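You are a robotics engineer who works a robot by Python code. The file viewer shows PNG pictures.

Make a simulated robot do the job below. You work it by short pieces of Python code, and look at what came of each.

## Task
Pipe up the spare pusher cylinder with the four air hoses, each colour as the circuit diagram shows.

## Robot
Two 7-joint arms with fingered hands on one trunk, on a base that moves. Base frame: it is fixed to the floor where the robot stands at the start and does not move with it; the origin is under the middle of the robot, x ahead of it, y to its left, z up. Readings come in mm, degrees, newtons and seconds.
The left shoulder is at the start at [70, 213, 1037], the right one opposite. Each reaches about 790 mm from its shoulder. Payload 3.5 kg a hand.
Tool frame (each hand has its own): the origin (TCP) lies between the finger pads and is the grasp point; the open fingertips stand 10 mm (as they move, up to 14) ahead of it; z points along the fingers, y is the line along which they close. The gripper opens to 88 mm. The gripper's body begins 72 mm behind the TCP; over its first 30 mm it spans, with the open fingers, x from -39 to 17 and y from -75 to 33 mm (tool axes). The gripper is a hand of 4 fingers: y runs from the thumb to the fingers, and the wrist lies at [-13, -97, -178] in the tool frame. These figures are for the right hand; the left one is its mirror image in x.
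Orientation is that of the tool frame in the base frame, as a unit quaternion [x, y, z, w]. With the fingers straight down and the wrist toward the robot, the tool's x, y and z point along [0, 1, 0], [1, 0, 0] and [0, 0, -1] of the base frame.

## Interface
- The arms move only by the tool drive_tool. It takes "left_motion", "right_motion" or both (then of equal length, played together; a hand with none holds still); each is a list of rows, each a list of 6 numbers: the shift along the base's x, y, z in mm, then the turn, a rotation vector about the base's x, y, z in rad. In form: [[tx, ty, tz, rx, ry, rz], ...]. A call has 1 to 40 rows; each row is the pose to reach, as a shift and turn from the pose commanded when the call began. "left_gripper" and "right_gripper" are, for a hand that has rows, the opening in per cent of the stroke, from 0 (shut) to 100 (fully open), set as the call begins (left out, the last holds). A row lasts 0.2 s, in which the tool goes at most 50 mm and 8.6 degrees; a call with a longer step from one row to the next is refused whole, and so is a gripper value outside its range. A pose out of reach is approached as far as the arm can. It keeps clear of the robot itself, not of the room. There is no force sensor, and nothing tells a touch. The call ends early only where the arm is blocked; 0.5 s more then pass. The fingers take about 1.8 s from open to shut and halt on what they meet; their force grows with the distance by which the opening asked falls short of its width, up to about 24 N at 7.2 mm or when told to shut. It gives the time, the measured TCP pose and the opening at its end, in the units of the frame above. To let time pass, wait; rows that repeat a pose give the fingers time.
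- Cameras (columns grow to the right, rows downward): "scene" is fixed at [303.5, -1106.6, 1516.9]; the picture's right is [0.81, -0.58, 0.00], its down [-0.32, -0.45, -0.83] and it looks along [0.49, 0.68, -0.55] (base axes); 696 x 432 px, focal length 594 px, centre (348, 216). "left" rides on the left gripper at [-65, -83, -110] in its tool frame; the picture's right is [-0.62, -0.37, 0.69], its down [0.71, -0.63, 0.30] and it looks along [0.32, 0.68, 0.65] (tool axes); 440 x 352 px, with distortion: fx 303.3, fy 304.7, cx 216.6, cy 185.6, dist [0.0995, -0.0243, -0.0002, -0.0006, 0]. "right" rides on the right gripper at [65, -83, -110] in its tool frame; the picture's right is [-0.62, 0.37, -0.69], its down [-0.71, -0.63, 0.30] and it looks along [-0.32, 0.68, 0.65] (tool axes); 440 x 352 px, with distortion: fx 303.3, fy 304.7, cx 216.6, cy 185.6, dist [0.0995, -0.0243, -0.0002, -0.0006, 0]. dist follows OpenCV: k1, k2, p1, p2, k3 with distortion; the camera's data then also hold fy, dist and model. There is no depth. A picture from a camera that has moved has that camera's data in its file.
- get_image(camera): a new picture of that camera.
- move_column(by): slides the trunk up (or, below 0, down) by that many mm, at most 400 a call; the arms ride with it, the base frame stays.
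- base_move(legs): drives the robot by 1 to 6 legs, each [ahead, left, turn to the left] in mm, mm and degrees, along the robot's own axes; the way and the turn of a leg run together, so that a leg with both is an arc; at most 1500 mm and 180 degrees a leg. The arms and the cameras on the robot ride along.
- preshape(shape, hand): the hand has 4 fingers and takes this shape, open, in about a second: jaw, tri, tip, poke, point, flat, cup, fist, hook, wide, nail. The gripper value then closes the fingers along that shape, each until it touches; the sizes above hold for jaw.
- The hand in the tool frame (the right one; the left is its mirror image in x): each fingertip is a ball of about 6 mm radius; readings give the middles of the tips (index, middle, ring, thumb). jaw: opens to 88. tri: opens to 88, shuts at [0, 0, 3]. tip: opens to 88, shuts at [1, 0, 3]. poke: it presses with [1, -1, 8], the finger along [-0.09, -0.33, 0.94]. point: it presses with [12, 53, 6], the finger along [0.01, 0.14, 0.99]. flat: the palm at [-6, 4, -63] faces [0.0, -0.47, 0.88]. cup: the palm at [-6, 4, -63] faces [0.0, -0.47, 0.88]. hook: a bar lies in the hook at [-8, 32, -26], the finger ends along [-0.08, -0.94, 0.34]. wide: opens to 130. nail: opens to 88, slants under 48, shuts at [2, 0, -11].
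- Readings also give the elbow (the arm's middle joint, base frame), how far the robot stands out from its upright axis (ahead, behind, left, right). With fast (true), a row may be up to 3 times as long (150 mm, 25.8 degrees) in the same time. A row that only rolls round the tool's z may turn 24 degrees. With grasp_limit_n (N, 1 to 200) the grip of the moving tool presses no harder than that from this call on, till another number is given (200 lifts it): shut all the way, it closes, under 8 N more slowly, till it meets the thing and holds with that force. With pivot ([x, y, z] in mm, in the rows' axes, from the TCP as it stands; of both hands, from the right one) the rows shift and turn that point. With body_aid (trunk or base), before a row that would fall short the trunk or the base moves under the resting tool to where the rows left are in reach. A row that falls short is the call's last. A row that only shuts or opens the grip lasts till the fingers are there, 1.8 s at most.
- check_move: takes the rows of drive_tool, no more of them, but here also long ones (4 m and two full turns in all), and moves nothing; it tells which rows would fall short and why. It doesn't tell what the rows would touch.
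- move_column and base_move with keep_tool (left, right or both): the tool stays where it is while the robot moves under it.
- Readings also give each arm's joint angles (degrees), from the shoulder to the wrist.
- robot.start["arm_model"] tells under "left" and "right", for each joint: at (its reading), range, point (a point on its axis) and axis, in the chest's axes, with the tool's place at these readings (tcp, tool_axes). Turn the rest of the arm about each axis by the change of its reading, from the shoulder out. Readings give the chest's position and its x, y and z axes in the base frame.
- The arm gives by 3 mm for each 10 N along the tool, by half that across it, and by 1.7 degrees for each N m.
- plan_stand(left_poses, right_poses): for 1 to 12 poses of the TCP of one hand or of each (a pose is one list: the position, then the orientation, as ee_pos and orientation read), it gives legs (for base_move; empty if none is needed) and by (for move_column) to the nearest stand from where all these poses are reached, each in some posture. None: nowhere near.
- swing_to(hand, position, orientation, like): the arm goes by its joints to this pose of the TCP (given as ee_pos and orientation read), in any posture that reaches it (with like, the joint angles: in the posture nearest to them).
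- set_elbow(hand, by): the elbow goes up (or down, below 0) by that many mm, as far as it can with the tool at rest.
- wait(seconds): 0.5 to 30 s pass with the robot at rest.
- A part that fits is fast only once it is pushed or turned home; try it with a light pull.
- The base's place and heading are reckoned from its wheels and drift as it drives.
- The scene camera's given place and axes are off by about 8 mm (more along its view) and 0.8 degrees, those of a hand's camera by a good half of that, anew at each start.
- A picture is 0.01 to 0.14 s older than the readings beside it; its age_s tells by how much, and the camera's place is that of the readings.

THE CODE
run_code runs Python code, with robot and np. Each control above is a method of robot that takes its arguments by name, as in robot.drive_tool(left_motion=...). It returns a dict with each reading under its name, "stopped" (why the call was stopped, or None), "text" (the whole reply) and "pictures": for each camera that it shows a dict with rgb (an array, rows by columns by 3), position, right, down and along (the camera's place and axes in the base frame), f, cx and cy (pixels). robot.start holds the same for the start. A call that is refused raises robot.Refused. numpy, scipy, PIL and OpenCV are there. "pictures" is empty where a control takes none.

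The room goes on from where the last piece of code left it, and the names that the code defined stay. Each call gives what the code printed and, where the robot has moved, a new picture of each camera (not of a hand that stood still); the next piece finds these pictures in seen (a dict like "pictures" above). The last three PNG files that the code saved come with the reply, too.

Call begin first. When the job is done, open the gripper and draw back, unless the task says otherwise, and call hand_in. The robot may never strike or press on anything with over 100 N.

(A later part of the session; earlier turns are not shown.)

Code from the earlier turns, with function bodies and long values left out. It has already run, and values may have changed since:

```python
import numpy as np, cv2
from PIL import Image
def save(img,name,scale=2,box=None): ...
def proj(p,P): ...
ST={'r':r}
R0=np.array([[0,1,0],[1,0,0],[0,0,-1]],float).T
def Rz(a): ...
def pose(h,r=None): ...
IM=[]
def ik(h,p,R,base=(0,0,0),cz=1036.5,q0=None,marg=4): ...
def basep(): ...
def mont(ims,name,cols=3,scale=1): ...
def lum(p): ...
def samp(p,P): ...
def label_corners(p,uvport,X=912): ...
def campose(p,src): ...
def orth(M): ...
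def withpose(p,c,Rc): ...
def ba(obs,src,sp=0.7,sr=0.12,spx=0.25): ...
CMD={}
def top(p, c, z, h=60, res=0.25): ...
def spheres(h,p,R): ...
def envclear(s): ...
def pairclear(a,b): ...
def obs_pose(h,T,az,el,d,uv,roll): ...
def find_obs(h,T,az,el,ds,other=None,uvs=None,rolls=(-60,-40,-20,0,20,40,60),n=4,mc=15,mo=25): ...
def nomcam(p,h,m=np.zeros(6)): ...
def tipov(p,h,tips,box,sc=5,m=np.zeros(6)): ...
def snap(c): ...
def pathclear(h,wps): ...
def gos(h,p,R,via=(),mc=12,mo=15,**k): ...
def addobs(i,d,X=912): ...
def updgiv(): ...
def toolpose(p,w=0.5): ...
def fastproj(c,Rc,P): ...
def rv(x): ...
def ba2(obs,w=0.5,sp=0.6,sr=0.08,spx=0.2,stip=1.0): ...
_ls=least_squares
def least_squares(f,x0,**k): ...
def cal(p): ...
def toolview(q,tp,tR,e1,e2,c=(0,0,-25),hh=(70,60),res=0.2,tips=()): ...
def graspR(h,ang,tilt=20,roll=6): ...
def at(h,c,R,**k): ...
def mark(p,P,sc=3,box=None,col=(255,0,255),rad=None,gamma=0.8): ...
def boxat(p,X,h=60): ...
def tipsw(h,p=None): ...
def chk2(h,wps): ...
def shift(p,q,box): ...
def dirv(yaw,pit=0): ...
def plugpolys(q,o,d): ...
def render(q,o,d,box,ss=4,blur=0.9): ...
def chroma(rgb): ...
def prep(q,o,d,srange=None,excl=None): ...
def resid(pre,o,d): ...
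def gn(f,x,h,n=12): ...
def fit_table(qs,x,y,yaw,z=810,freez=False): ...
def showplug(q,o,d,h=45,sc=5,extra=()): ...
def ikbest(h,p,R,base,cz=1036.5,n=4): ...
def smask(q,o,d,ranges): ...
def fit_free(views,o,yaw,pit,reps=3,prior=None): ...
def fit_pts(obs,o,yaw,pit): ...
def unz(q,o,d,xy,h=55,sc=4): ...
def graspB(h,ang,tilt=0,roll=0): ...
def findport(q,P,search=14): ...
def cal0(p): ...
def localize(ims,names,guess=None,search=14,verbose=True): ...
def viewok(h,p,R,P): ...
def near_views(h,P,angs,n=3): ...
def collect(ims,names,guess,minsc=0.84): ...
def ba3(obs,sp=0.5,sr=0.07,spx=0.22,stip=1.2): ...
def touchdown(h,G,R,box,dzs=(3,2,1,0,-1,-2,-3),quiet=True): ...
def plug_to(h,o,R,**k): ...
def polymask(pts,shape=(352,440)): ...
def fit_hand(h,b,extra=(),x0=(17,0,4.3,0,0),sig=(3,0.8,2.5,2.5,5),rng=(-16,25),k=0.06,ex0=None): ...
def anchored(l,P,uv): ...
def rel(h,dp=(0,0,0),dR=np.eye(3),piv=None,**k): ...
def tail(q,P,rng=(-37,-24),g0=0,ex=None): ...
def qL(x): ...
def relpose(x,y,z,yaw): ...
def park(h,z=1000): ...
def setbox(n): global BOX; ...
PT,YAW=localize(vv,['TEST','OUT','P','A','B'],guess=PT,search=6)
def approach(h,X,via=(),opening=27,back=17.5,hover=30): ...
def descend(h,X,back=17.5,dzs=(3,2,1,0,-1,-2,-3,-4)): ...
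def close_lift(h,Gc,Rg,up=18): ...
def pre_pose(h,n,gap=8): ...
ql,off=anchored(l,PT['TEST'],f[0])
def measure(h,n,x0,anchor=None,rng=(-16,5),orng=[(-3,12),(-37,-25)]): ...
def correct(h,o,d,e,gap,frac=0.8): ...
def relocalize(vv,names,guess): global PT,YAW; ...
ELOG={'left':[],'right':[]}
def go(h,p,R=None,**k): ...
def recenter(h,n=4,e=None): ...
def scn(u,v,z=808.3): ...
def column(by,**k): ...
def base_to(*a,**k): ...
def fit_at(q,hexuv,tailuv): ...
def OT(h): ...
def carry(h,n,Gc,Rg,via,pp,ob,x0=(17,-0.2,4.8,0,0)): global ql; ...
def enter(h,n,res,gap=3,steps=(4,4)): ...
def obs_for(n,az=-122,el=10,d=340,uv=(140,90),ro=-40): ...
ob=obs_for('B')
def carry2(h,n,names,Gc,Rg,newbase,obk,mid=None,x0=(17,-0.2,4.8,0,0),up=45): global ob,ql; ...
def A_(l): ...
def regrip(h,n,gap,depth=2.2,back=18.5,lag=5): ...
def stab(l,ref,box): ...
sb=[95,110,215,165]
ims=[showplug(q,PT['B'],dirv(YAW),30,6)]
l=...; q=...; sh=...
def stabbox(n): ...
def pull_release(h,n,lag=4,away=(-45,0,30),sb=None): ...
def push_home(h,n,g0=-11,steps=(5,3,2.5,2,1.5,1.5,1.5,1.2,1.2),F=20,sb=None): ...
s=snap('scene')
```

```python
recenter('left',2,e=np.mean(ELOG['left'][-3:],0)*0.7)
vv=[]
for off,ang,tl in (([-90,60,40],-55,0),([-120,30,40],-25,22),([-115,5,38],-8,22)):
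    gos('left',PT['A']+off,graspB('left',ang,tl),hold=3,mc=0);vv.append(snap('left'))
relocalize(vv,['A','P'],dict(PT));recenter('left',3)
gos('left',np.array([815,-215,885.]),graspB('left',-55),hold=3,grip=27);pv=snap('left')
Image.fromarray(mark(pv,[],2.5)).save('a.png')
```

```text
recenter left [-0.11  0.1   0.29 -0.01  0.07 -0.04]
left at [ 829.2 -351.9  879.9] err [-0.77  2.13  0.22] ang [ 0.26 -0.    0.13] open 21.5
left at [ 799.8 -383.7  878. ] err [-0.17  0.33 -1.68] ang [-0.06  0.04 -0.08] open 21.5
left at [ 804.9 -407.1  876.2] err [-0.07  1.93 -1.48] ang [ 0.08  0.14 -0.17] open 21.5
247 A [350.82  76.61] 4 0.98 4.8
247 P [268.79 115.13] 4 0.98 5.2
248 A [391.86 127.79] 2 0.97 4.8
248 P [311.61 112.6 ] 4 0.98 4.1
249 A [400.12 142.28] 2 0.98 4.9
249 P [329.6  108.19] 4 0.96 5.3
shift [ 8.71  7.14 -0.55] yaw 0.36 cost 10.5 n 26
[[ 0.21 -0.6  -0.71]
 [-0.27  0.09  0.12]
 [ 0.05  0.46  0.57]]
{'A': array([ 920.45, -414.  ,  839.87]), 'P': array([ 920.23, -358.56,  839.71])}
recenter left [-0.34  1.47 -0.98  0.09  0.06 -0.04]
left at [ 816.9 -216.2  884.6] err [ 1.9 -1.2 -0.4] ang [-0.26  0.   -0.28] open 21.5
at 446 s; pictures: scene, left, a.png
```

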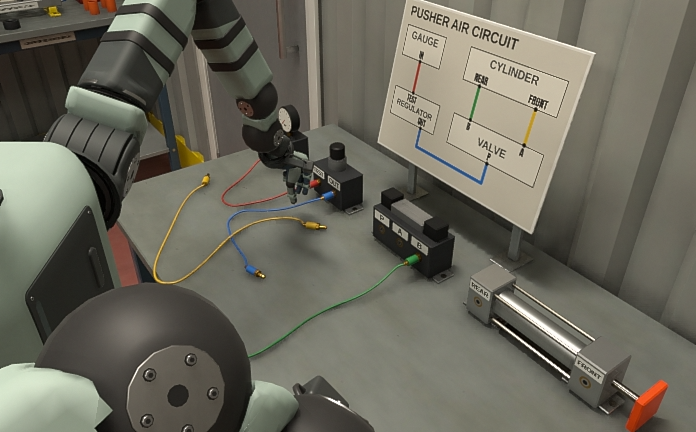

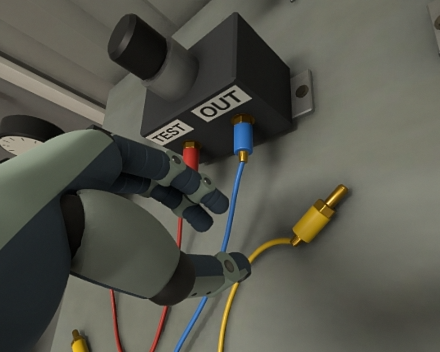

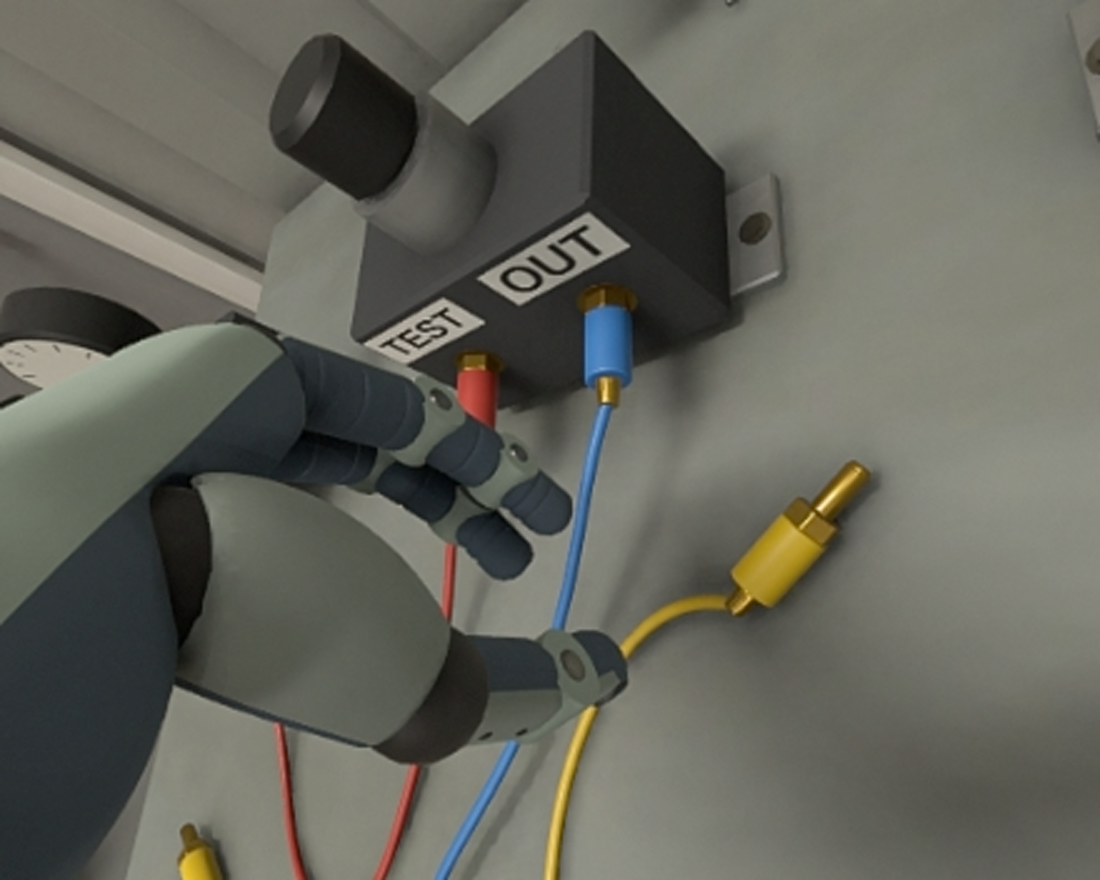

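```python
q=cal0(pv);Xy=fit_at(q,(328,205),(293,243));print(Xy)
d=dirv(Xy[2]);nrm=dirv(Xy[2]+90);G=np.r_[Xy[:2],810]-17.5*d;print('knuckles',G+nrm*49+d*14,G+nrm*49-d*14)
ob=obs_for('A',el=13);print(ob[0],envclear(spheres('right',*ob)),pairclear(spheres('right',*ob),spheres('left',PT['A']+[-17,0,3],graspB('left',0,2,5))),ik('right',*ob,basep(),1157,marg=7)[:2])
stage=ob[0]+[-40,-100,40]
Xc,b=approach('left',Xy,opening=27);Xm=(np.array(Xy[:3])+Xc[:3])/2
gos('right',stage,ob[1],via=[(np.array([660,-860,1020.]),Rz(20)@R0)],step=45,astep=8,hold=1)
Gc,Rg,s=descend('left',Xm)
Image.fromarray(mark(s,[],5,[180,160,320,300])).save('a.png');print(ST['r']['left_fingertips'])
```

```text
[ 848.32 -242.29  -49.62  808.3 ]
knuckles [ 883.38 -207.88  810.  ] [ 865.24 -186.55  810.  ]
[ 865.74 -620.13  908.2 ] 46.60527797904156 30.29924071813781 (array([  78.77,  -16.  ,   68.57,   35.79,   -2.01,  -30.26, -131.27]), np.float64(0.016951482796475067))
left at [ 837.  -228.9  842.9] err [0.21 0.23 0.41] ang [-0.35 -0.06  0.12] open 21.5
refit [ 849.15 -243.56  -49.09] [ 0.83 -1.26  0.53]
right at [ 826.4 -721.3  949.9] err [ 0.66 -1.17  1.7 ] ang [0.04 0.12 0.1 ] open 23.7
moved [-0.    1.71  3.19  2.55  3.53] zerr [ 1.01 -0.39 -0.69 -0.39  0.51] knee -0.45
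[[-7.8, 17.2, 3.7], [7.2, 17.7, 3.0], [21.1, -6.0, -46.7], [0.2, -17.7, 1.7]]
at 458 s; pictures: scene, right, left, a.png
```

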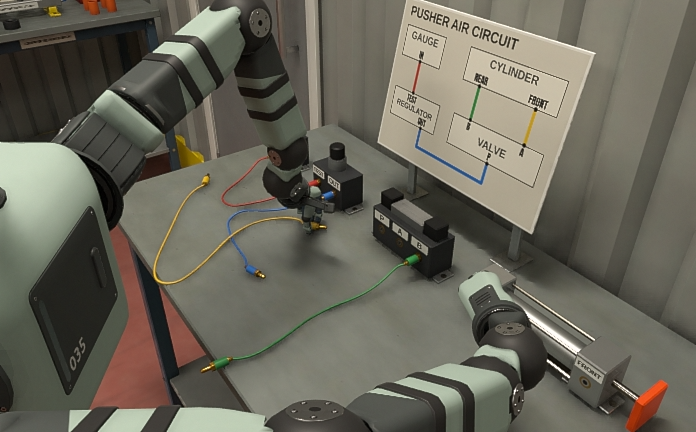

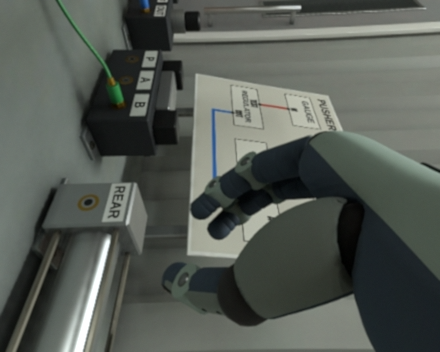

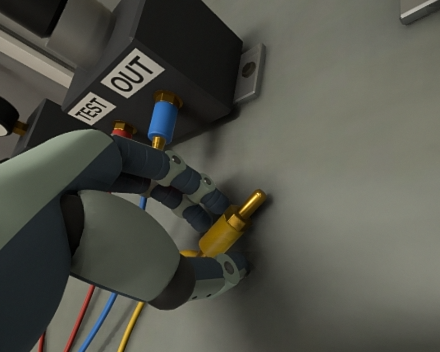

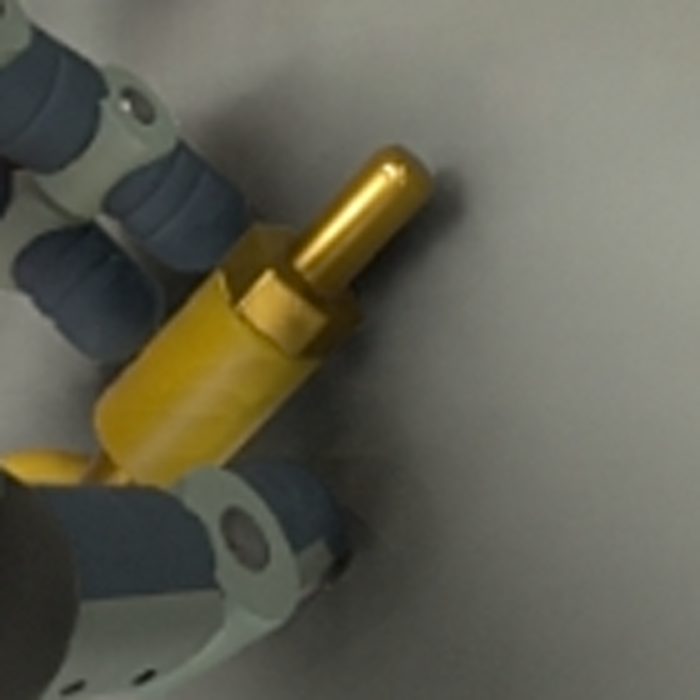

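```python
def OT(h): return np.array([17 if h=='right' else -17,-1.2,4.6])
Gc=Gc+[0,0,-0.6]
pp=pre_pose('left','A',10)
via=[(np.array([830,-250,862.]),graspB('left',-45,0,5)),(np.array([840,-390,868.]),graspB('left',-10,0,5)),(pp[0]+[-18,0,6],pp[1])]
print(chk2('left',[(Gc+[0,0,20],Rg)]+via+[pp,(pp[0]+[32,0,0],pp[1])]))
res=carry('left','A',Gc,Rg,via,pp,ob,x0=(17,-1.2,4.6,0,0))
print(ST['r']['left_fingertips'],pose('left')[0]-CMD['left'][0])
mont(res[4],'a.png',3)
```

```text
(12, 'every row is in reach')
opening 7.4
left at [ 878.1 -416.2  843.1] err [ 0.8  -2.78 -0.86] ang [ 0.04 -0.19 -0.05] open 7.4
right at [ 867.  -620.3  908.3] err [ 1.26 -0.17  0.1 ] ang [-0.08  0.03  0.04] open 23.7
anchor [-0.93  0.43 -0.67] (0.8090400695800781, np.float64(2.7742939442111902))
own [-14.22  -1.23   6.57  -3.83   3.15]
in hand [-14.99  -2.5    4.85  -4.62   1.6 ] tip-port [-12.48  -5.84  -1.12] yaw -4.7 pitch 0.2 open 8.2
[[-8.2, 8.3, 4.0], [8.1, 10.3, 3.1], [20.8, -3.4, -53.9], [-0.1, -12.3, 2.5]] [ 0.9  -2.68 -0.76]
at 466 s; pictures: scene, right, left, a.png
```

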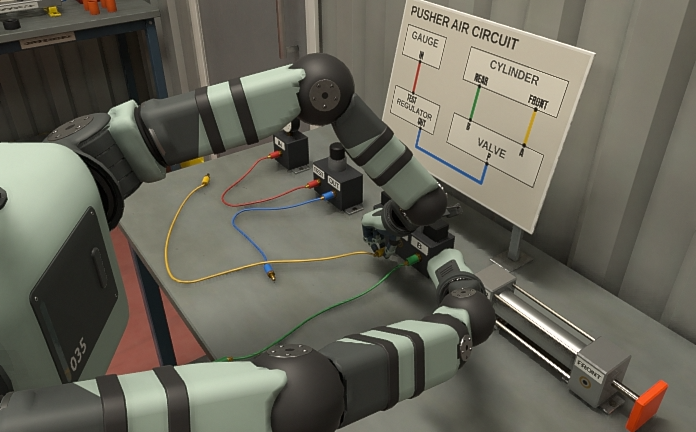

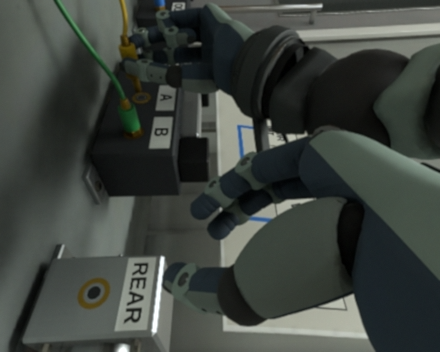

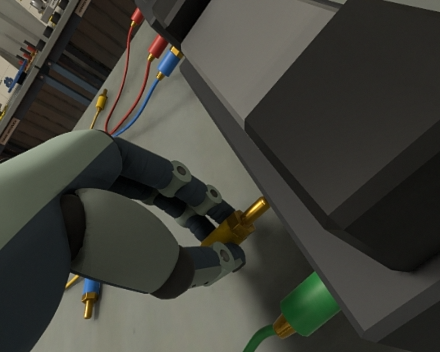

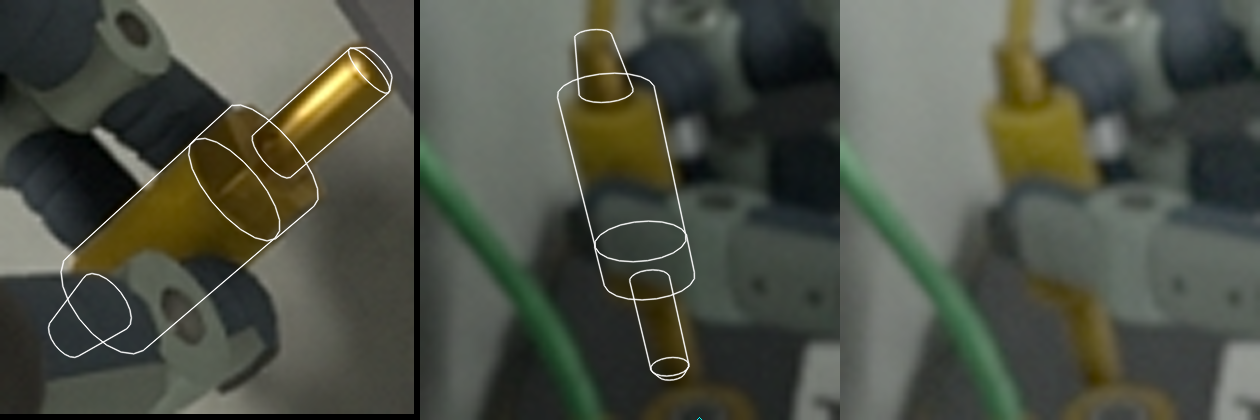

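```python
X,o,d,e=res[:4];b=IM[-2];l=IM[-1];qb=cal0(b);qo=A_(l)
def unz2(q,o,d,xy,h,sc): return np.array(boxat(q,o-d*10,h))[:2]+(np.array(xy)+0.5)/sc-0.5
tp,R=toolpose(b)
def fitp(obs,lines,o,d,yp=None):
    def f(v):
        dd=dirv(v[3],v[4]);r=[(proj(q,v[:3]+dd*s_)[0]-uv)/sg for q,s_,uv,sg in obs]
        for q,s_,u0,u1,sg in lines:
            t=(u1-u0)/np.linalg.norm(u1-u0);w=proj(q,v[:3]+dd*s_)[0]-u0;r.append([(w[0]*t[1]-w[1]*t[0])/sg])
        if yp is not None: r.append([((R.T@(v[:3]-dd*17-tp))[1]-yp)/0.9])
        return np.concatenate(r)
    s=_ls(f,np.r_[o,np.degrees(np.arctan2(d[1],d[0])),np.degrees(np.arcsin(d[2]))]);return s.x[:3],dirv(s.x[3],s.x[4]),s.fun
u0,u1=proj(qb,o-12*d)[0],proj(qb,o+12*d)[0]
obs=[(qb,0,unz2(qb,o,d,(281,153),45,4.6),1.0),(qo,-28,unz2(qo,o,d,(191,104),35,6),0.6),(qo,15,unz2(qo,o,d,(264,378),35,6),0.6)]
o2,d2,rs=fitp(obs,[(qb,s_,u0,u1,0.5) for s_ in(-12,12)],o,d,yp=-1.5)
e2=Rz(-YAW)@(o2+16*d2-PT['A']);print(rs,'in hand',R.T@(o2-tp),'tip-port',e2,d2)
mont([showplug(qb,o2,d2,45,4.6),showplug(qo,o2,d2,35,6,[PT['A']]),mark(qb,[],6,[200,185,285,265])],'a.png',3)
```

```text
[-0.91 -0.52 -0.2  -0.16 -0.56  0.77 -0.08  0.04 -0.43] in hand [-16.44  -3.72   3.37] tip-port [-11.15  -7.67   0.91] [ 0.99 -0.11  0.04]
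at 466 s; pictures: a.png
```

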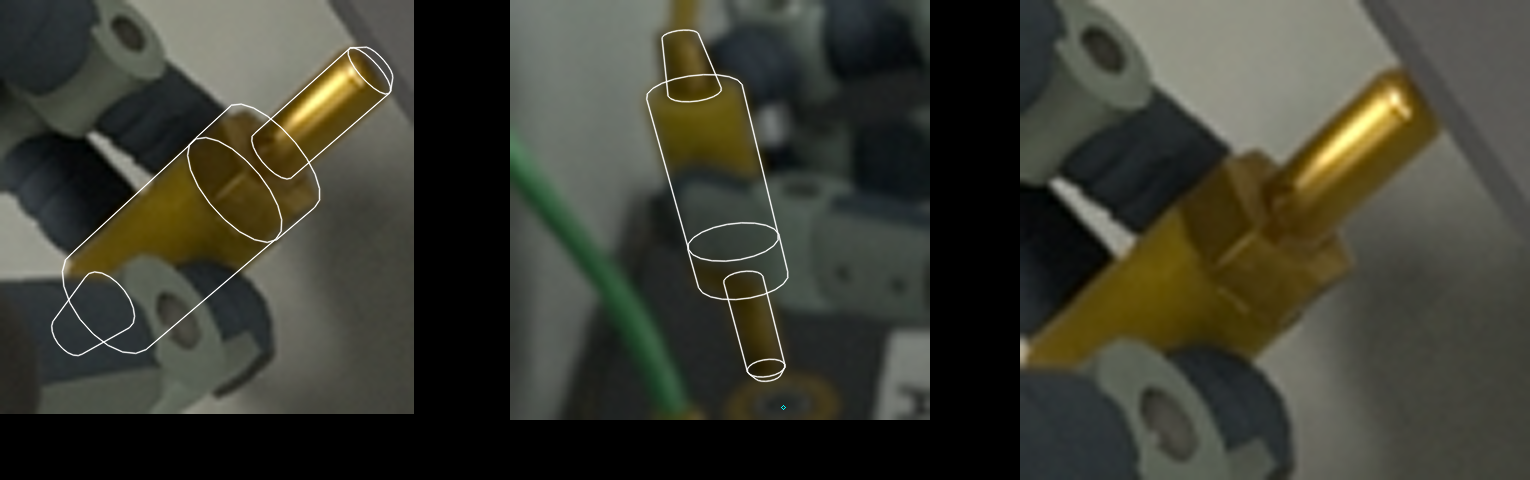

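```python
oh,dh=R.T@(o2-tp),R.T@d2
def kin(h,n):
    b=snap(h);t_,R_=toolpose(b);o_,d_=t_+R_@oh,R_@dh;e_=Rz(-YAW)@(o_+16*d_-PT[n])
    pc,Rc=CMD[h];ec=Rz(-YAW)@(pc+Rc@(oh+16*dh)-PT[n]);print('by reading',e_,'by command',ec,'yaw',np.degrees(np.arctan2(d_[1],d_[0]))-YAW,'pitch',np.degrees(np.arcsin(d_[2])));return o_,d_,e_,b
correct('left',o2,d2,np.array([e2[0],-6.8,0.7]),6,frac=0.9)
o3,d3,e3,b=kin('left','A');qo,sh=stab(snap('right'),ql,[85,140,180,195]);print(sh)
mont([showplug(cal0(b),o3,d3,45,4.6),showplug(qo,o3,d3,30,7,[PT['A']]),mark(qo,[PT['A']-dirv(YAW)*k for k in(0,6,12,22)],7,boxat(qo,o3-10*d3,30),gamma=0.55)],'a.png',3)
```

```text
left at [ 883.5 -411.   843.9] err [ 1.4  -1.25 -0.5 ] ang [ 0.07 -0.13  0.11] open 8.2
by reading [-4.48  1.59  0.03] by command [-5.64  2.54  0.84] yaw -0.432596744668691 pitch 0.19246547086230026
[ 0.17 -0.38]
at 467 s; pictures: scene, left, a.png
```

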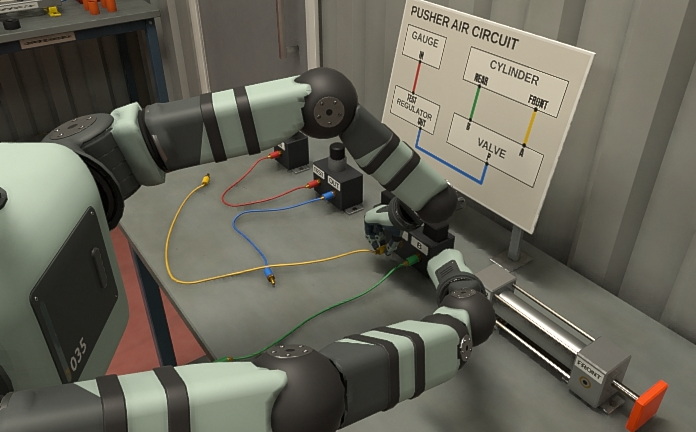

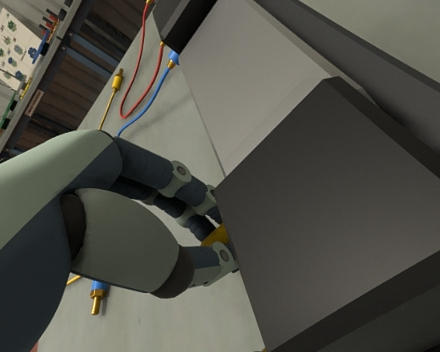

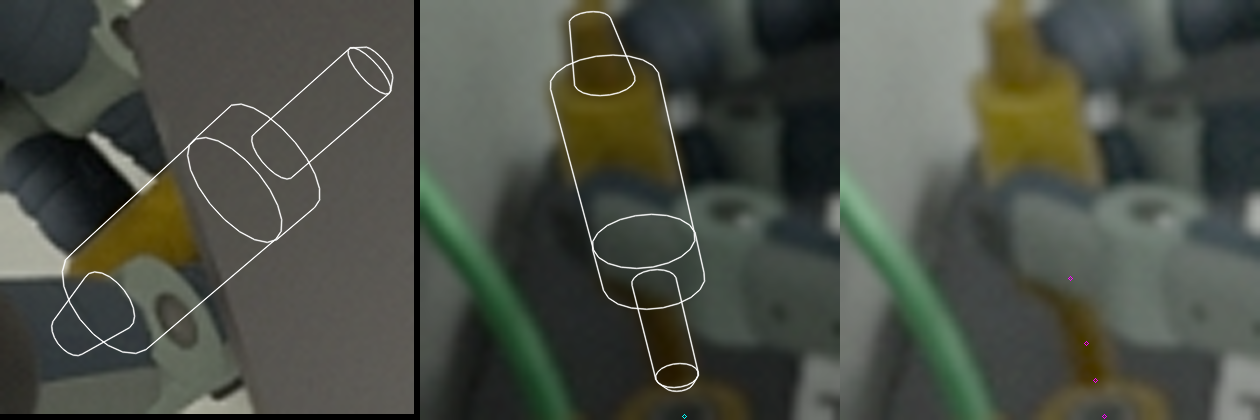

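```python
ims=enter('left','A',(None,o3,d3,np.array([-5.0,1.0,0.1])))
mont(ims,'a.png',3)
```

```text
left at [ 885.5 -412.9  845.5] err [ 1.39 -1.97  1.11] ang [ 0.07 -0.07  0.12] open 7.5
left at [ 889.5 -413.4  844.3] err [ 1.39 -2.49 -0.09] ang [ 0.07 -0.07  0.12] open 7.5
[[-8.2, 8.3, 4.0], [8.6, 11.6, 3.3], [20.8, -3.4, -53.9], [-1.2, -12.5, 3.2]] 7.5
left at [ 891.9 -412.   843.4] err [-0.21 -1.12 -0.99] ang [ 0.07 -0.07  0.12] open 7.4
[[-8.0, 7.2, 4.2], [8.6, 11.6, 3.3], [20.8, -3.4, -53.9], [0.8, -12.6, 3.3]] 7.4
expected gap -11 seen [-11.41  -0.57]
at 470 s; pictures: scene, left, a.png
```

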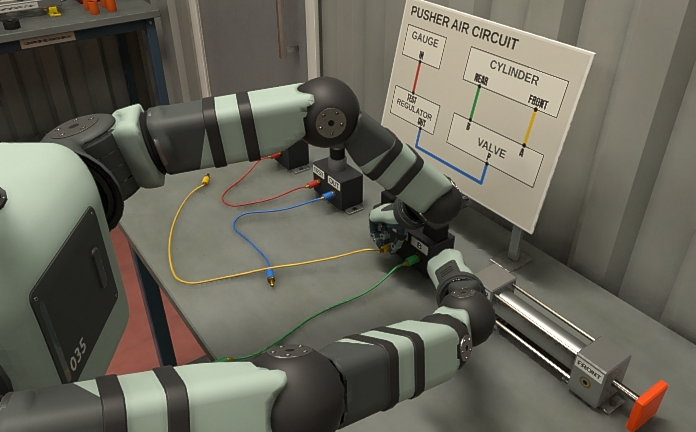

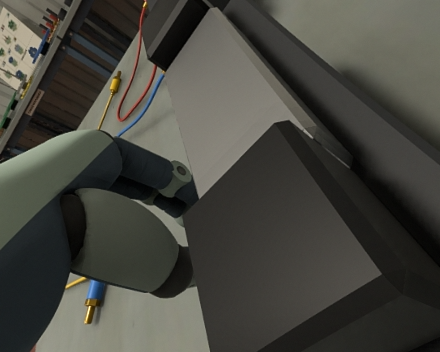

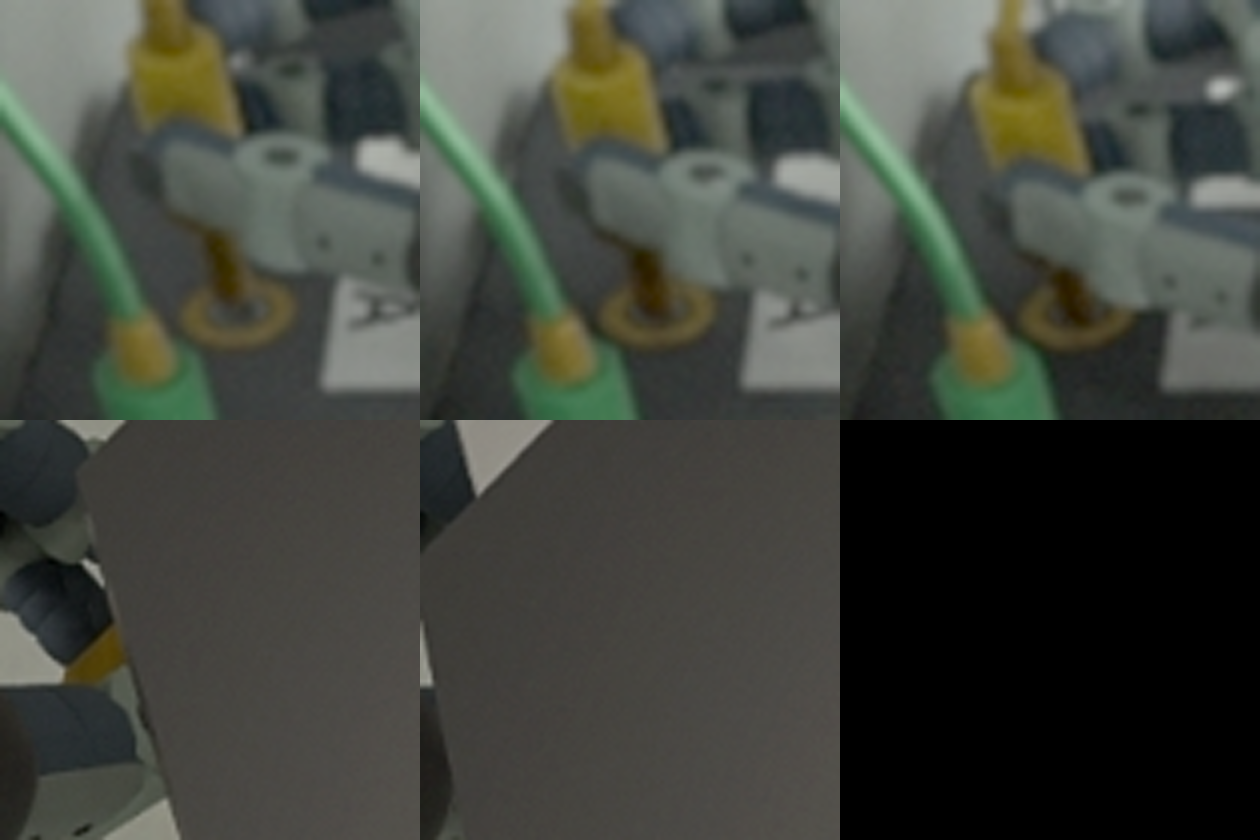

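```python
sb=[85,140,185,200]
ims=push_home('left','A',g0=-11.4,steps=(4,3,2),F=14,sb=sb)
_A=A_
def A_(l): return stab(l,ql,sb)[0]
g,im2=regrip('left','A',-5,lag=1.5)
mont(ims+im2[:3],'a.png',3)
```

```text
step 4 gap [-9.5  -0.25] shift [-1.07 -0.26] lag 0.9 5.5 [[-7.9, 7.7, 4.5], [6.2, 9.8, 2.4]]
step 3 gap [-5.61 -0.39] shift [-0.76 -0.1 ] lag -0.3 5.5 [[-7.9, 7.7, 4.5], [6.2, 9.8, 2.4]]
step 2 gap [-4.7   0.71] shift [-1.34  0.08] lag 0.2 5.5 [[-7.9, 7.7, 4.5], [6.2, 9.8, 2.4]]
Traceback (most recent call last):
  File "code102", line 5, in A_
    def A_(l): return stab(l,ql,sb)[0]
                      ~~~~^^^^^^^^^
  File "code94", line 3, in stab
    sh=shift(ref,l,np.array(box));q=A_(l);q['cx']=ql['cx']+sh[0];q['cy']=ql['cy']+sh[1];return q,sh
                                    ~~^^^
  File "code102", line 5, in A_
    def A_(l): return stab(l,ql,sb)[0]
                      ~~~~^^^^^^^^^
  File "code94", line 3, in stab
    sh=shift(ref,l,np.array(box));q=A_(l);q['cx']=ql['cx']+sh[0];q['cy']=ql['cy']+sh[1];return q,sh
RecursionError: maximum recursion depth exceeded
at 476 s; pictures: scene, left
```

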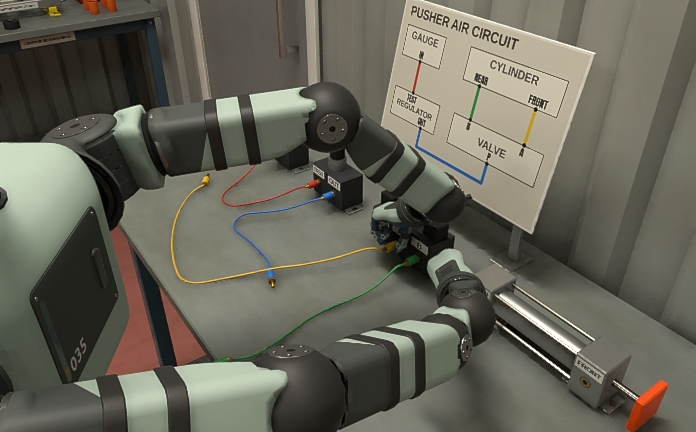

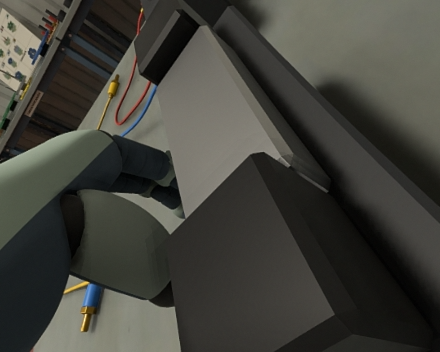

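```python
def stab(l,ref,box):
    sh=shift(ref,l,np.array(box));q=_A(l);q['cx']=ql['cx']+sh[0];q['cy']=ql['cy']+sh[1];return q,sh
def regrip(h,n,gap,depth=2.2,back=18.5,lag=5,opened=False):
    o_='right' if h=='left' else 'left';a=dirv(YAW)
    if not opened:
        rel(h,-a*lag,step=2.5,hold=0,grip=0,grasp_limit_n=5,quiet=True);rel(h,[0,0,0],grip=26,hold=3,quiet=True)
    i0=A_(snap(o_));t=tail(i0,PT[n],g0=gap);print('released gap',t)
    Ri=graspB(h,YAW,2,3);ot_=np.array([back if h=='right' else -back,-1.2,depth])
    go(h,PT[n]+a*t[0]-Ri@ot_,Ri,step=4,astep=4,hold=2,check=False);i1=A_(snap(o_))
    rel(h,[0,0,0],grip=0,grasp_limit_n=6,hold=2);i2=A_(snap(o_));print(ST['r'][h+'_fingertips'])
    return t[0],[showplug(q,PT[n]+a*t[0],a,35,6) for q in (i0,i1,i2)]
recenter('left',e=np.array([0.8,-1.5,-0.2,0,0,0]))
g,im2=regrip('left','A',-5,opened=True)
mont(im2,'a.png',3)
```

```text
recenter left [ 0.8 -1.5 -0.2  0.   0.   0. ]
released gap [-5.   -0.42]
left at [ 895.4 -412.2  842. ] err [-1.48  0.83  0.52] ang [ 0.09 -0.18 -0.19] open 23.0
left at [ 895.  -411.9  842.5] err [-1.88  1.13  1.02] ang [ 0.09 -0.19  0.04] open 7.6
[[-8.1, 9.1, 4.1], [6.7, 8.8, 2.9], [20.9, -6.0, -49.1], [-0.5, -13.8, 3.0]]
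at 479 s; pictures: scene, left, a.png
```

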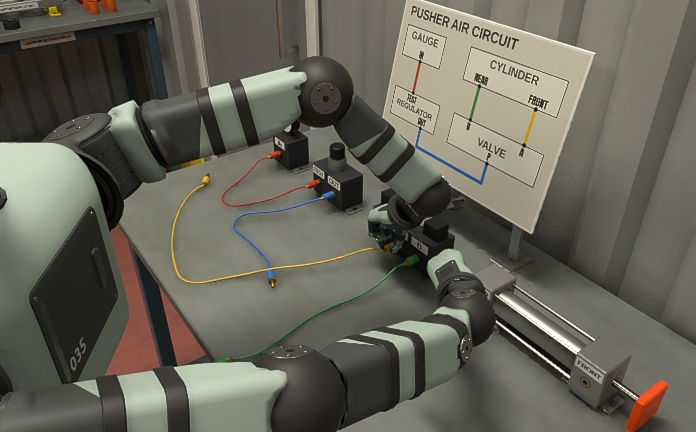

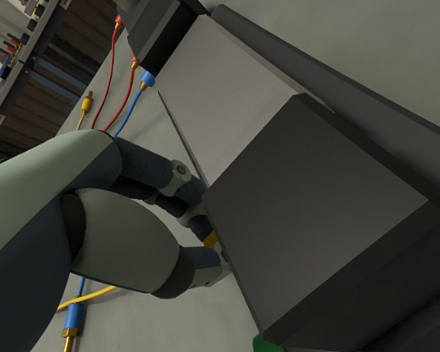

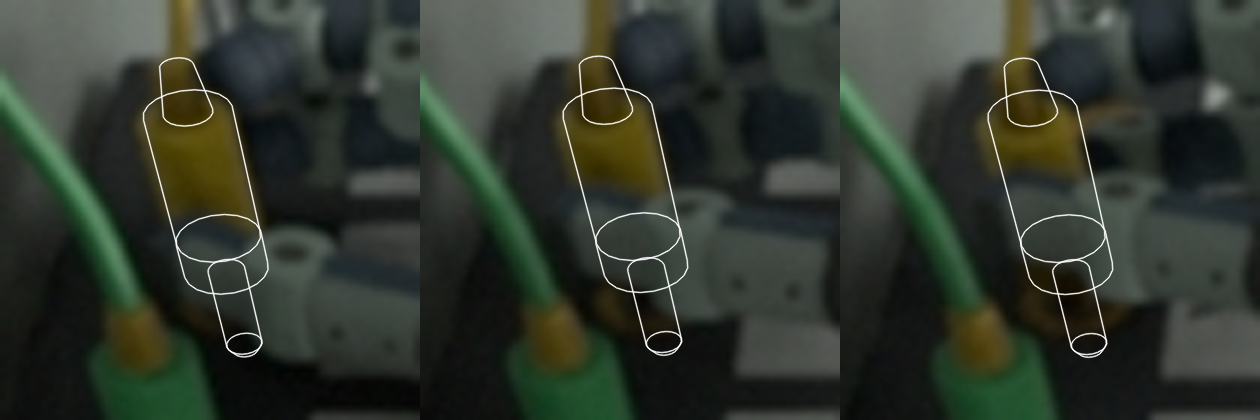

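```python
ims=push_home('left','A',g0=-5,steps=(3,2,1.5,1.5,1.3,1.2,1.2),sb=sb)
mont(ims,'a.png',4)
```

```text
step 3 gap [-4.12 -1.5 ] shift [-0.18 -0.21] lag 3.5 7.3 [[-0.7, 8.3, 3.0], [10.3, 7.7, 2.9]]
step 2 gap [-4.13 -1.77] shift [-0.46  0.04] lag 2.9 7.0 [[-0.7, 8.3, 3.0], [10.3, 7.7, 2.9]]
step 1.5 gap [-4.11 -1.3 ] shift [-0.58  0.45] lag 4.7 6.4 [[-2.8, 8.5, 3.7], [10.3, 7.7, 2.9]]
step 1.5 gap [-4.35 -0.93] shift [-0.68  0.38] lag 5.0 6.4 [[-2.8, 8.5, 3.7], [9.9, 8.8, 3.6]]
step 1.3 gap [-3.91 -1.03] shift [-0.89  0.46] lag 5.8 6.2 [[-2.8, 8.5, 3.7], [9.9, 8.8, 3.6]]
step 1.2 gap [-3.79 -1.14] shift [-0.86  0.41] lag 5.4 6.2 [[-2.8, 8.5, 3.7], [9.9, 8.8, 3.6]]
step 1.2 gap [-3.55 -0.57] shift [-0.78  0.44] lag 6.1 6.2 [[-2.8, 8.5, 3.7], [9.9, 8.8, 3.6]]
at 485 s; pictures: scene, left, a.png
```

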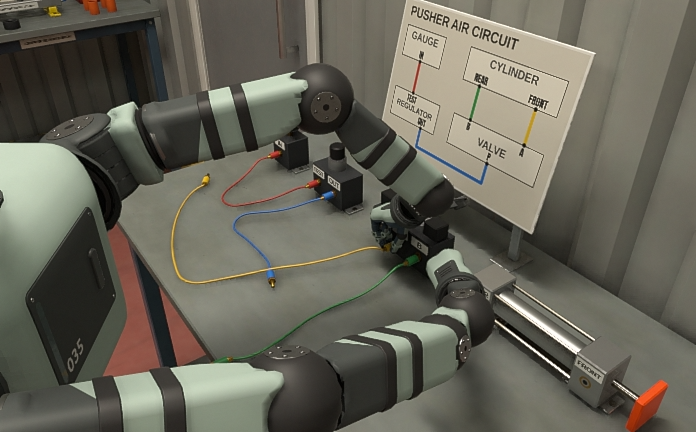

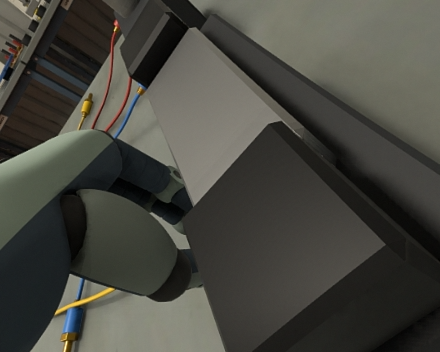

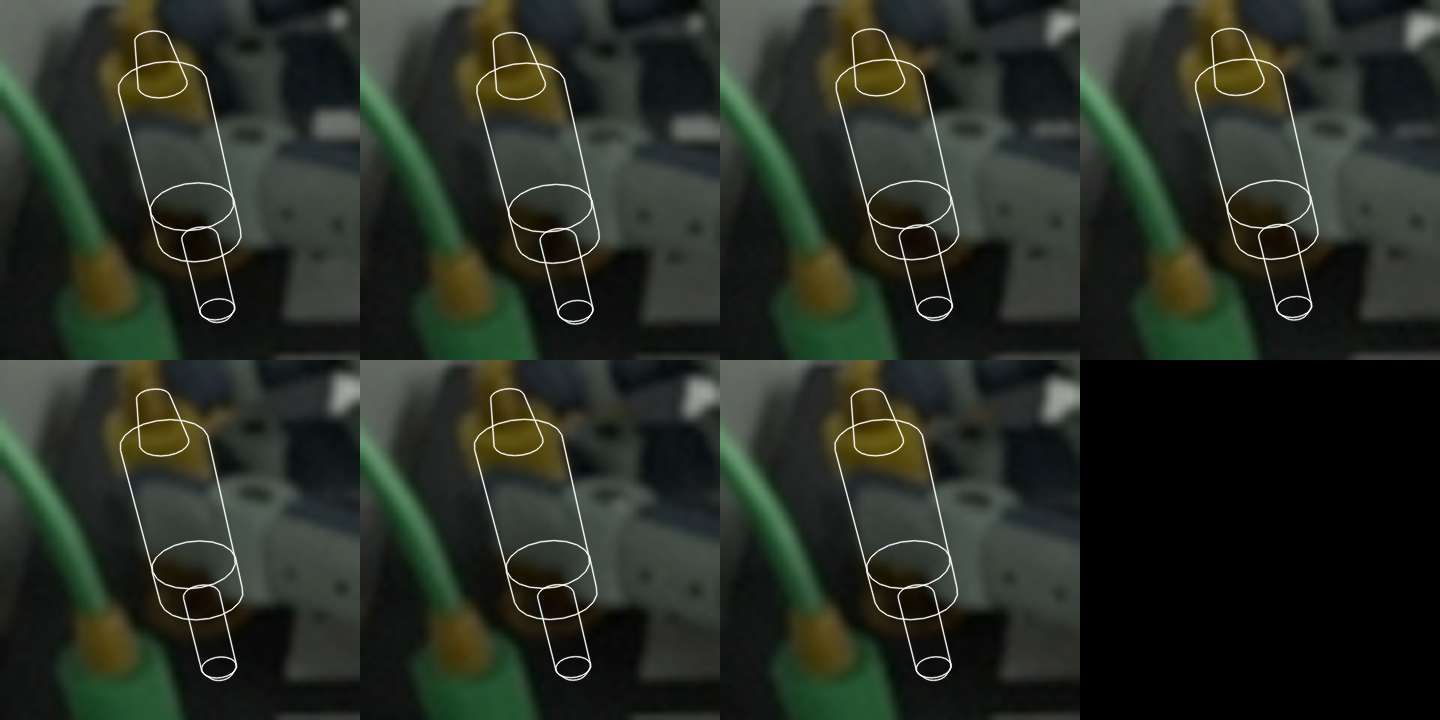

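```python
a=dirv(YAW);ims=[];g=-3.5
rel('left',[0,0,0.6],quiet=True)
for dx in (1.3,1.3,1.3,1.2):
    rel('left',a*dx,step=2.5,hold=1,quiet=True);q,sh=stab(snap('right'),ql,sb);t=tail(q,PT['A'],g0=min(0,g+1.2));g=t[0];lag=(CMD['left'][0]-pose('left')[0])@a
    print(dx,sh,t,round(lag,1),ST['r']['left_opening'],ST['r']['left_fingertips'],ELOG['left'][-1]);ims.append(showplug(q,PT['A'],a,30,6))
    if g>-1.2 or lag>9 or ST['r']['left_opening']<3: break
mont(ims,'a.png',4)
```

```text
1.3 [-0.69 -0.11] [-2.22 -0.82] 4.1 6.8 [[-0.9, 7.2, 3.6], [9.5, 8.3, 2.8], [20.6, -4.7, -55.1], [6.0, -12.9, 2.2]] [-4.08  1.84 -0.88  0.09  0.16 -0.07]
1.3 [-0.96  0.23] [-1.81 -0.64] 5.0 6.8 [[-0.9, 7.2, 3.6], [9.5, 8.3, 2.8], [20.6, -4.7, -55.1], [5.8, -12.8, 1.5]] [-4.98  1.64 -0.68  0.09  0.27 -0.07]
1.3 [-0.88  0.36] [-1.89 -0.66] 5.9 6.8 [[-0.9, 7.2, 3.6], [10.4, 7.3, 2.7], [20.6, -4.7, -55.1], [5.0, -13.7, 2.2]] [-5.88  1.23 -0.48  0.09  0.39 -0.06]
1.2 [-0.74  0.3 ] [ 1.73 -0.29] 6.5 5.4 [[-4.7, 7.7, 2.8], [5.1, 6.8, 2.5], [20.6, -4.7, -55.1], [1.1, -14.0, 2.5]] [-6.48  2.12  0.22  0.09  0.15  0.16]
at 488 s; pictures: scene, left, a.png
```

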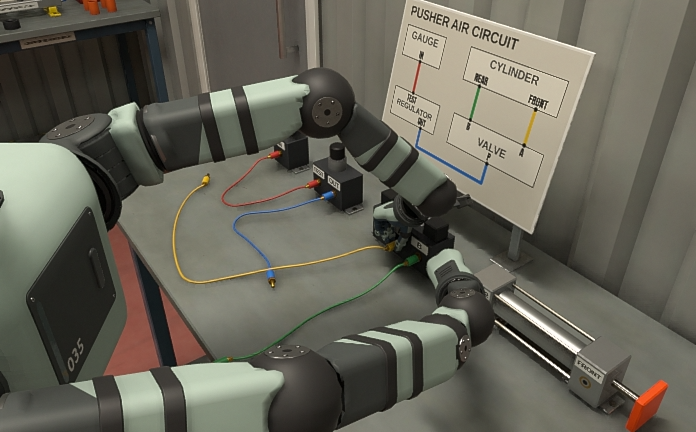

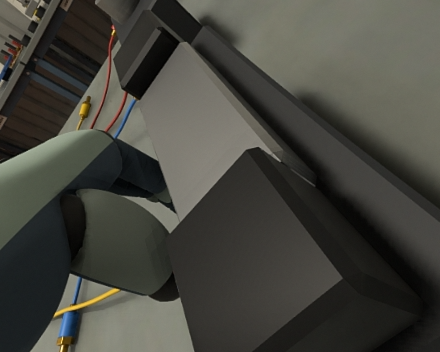

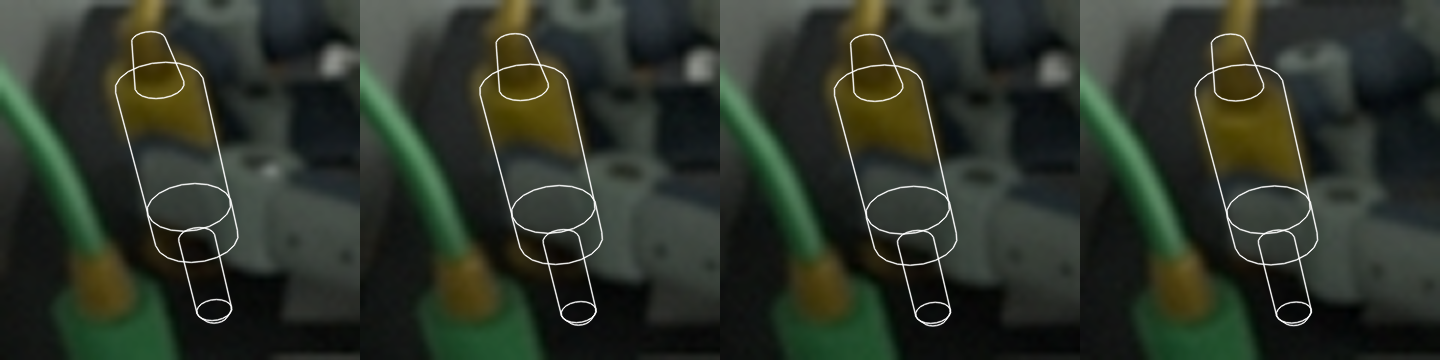

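```python
mont(pull_release('left','A',6,sb=sb),'a.png',3)
gos('right',ob[0]+[-40,-120,40],ob[1]);park('right');gos('left',np.array([810,-385,900.]),graspB('left',-35),mc=5,hold=2)
s=snap('scene');save(s['rgb'],'b.png',4,(145,140,450,400));x=snap('left');save(x['rgb'],'c.png',2.5)
```

```text
relaxed [ 1.18 -0.62] lag 1.3
pulled [ 1.36 -0.66] lag -0.9 7.0
free [-0.83  0.51]
right at [ 826.3 -742.6  948.4] err [ 0.56 -2.47  0.2 ] ang [0.04 0.12 0.1 ] open 23.7
right at [  458.9 -1037.4  1122.6] err [-0.53  1.03  1.5 ] ang [ 0.05 -0.1  -0.19] open 23.7
left at [ 809.9 -384.1  900.2] err [-0.1  0.9  0.2] ang [ 0.07 -0.14  0.09] open 24.4
at 502 s; pictures: scene, right, left, a.png, b.png, c.png
```

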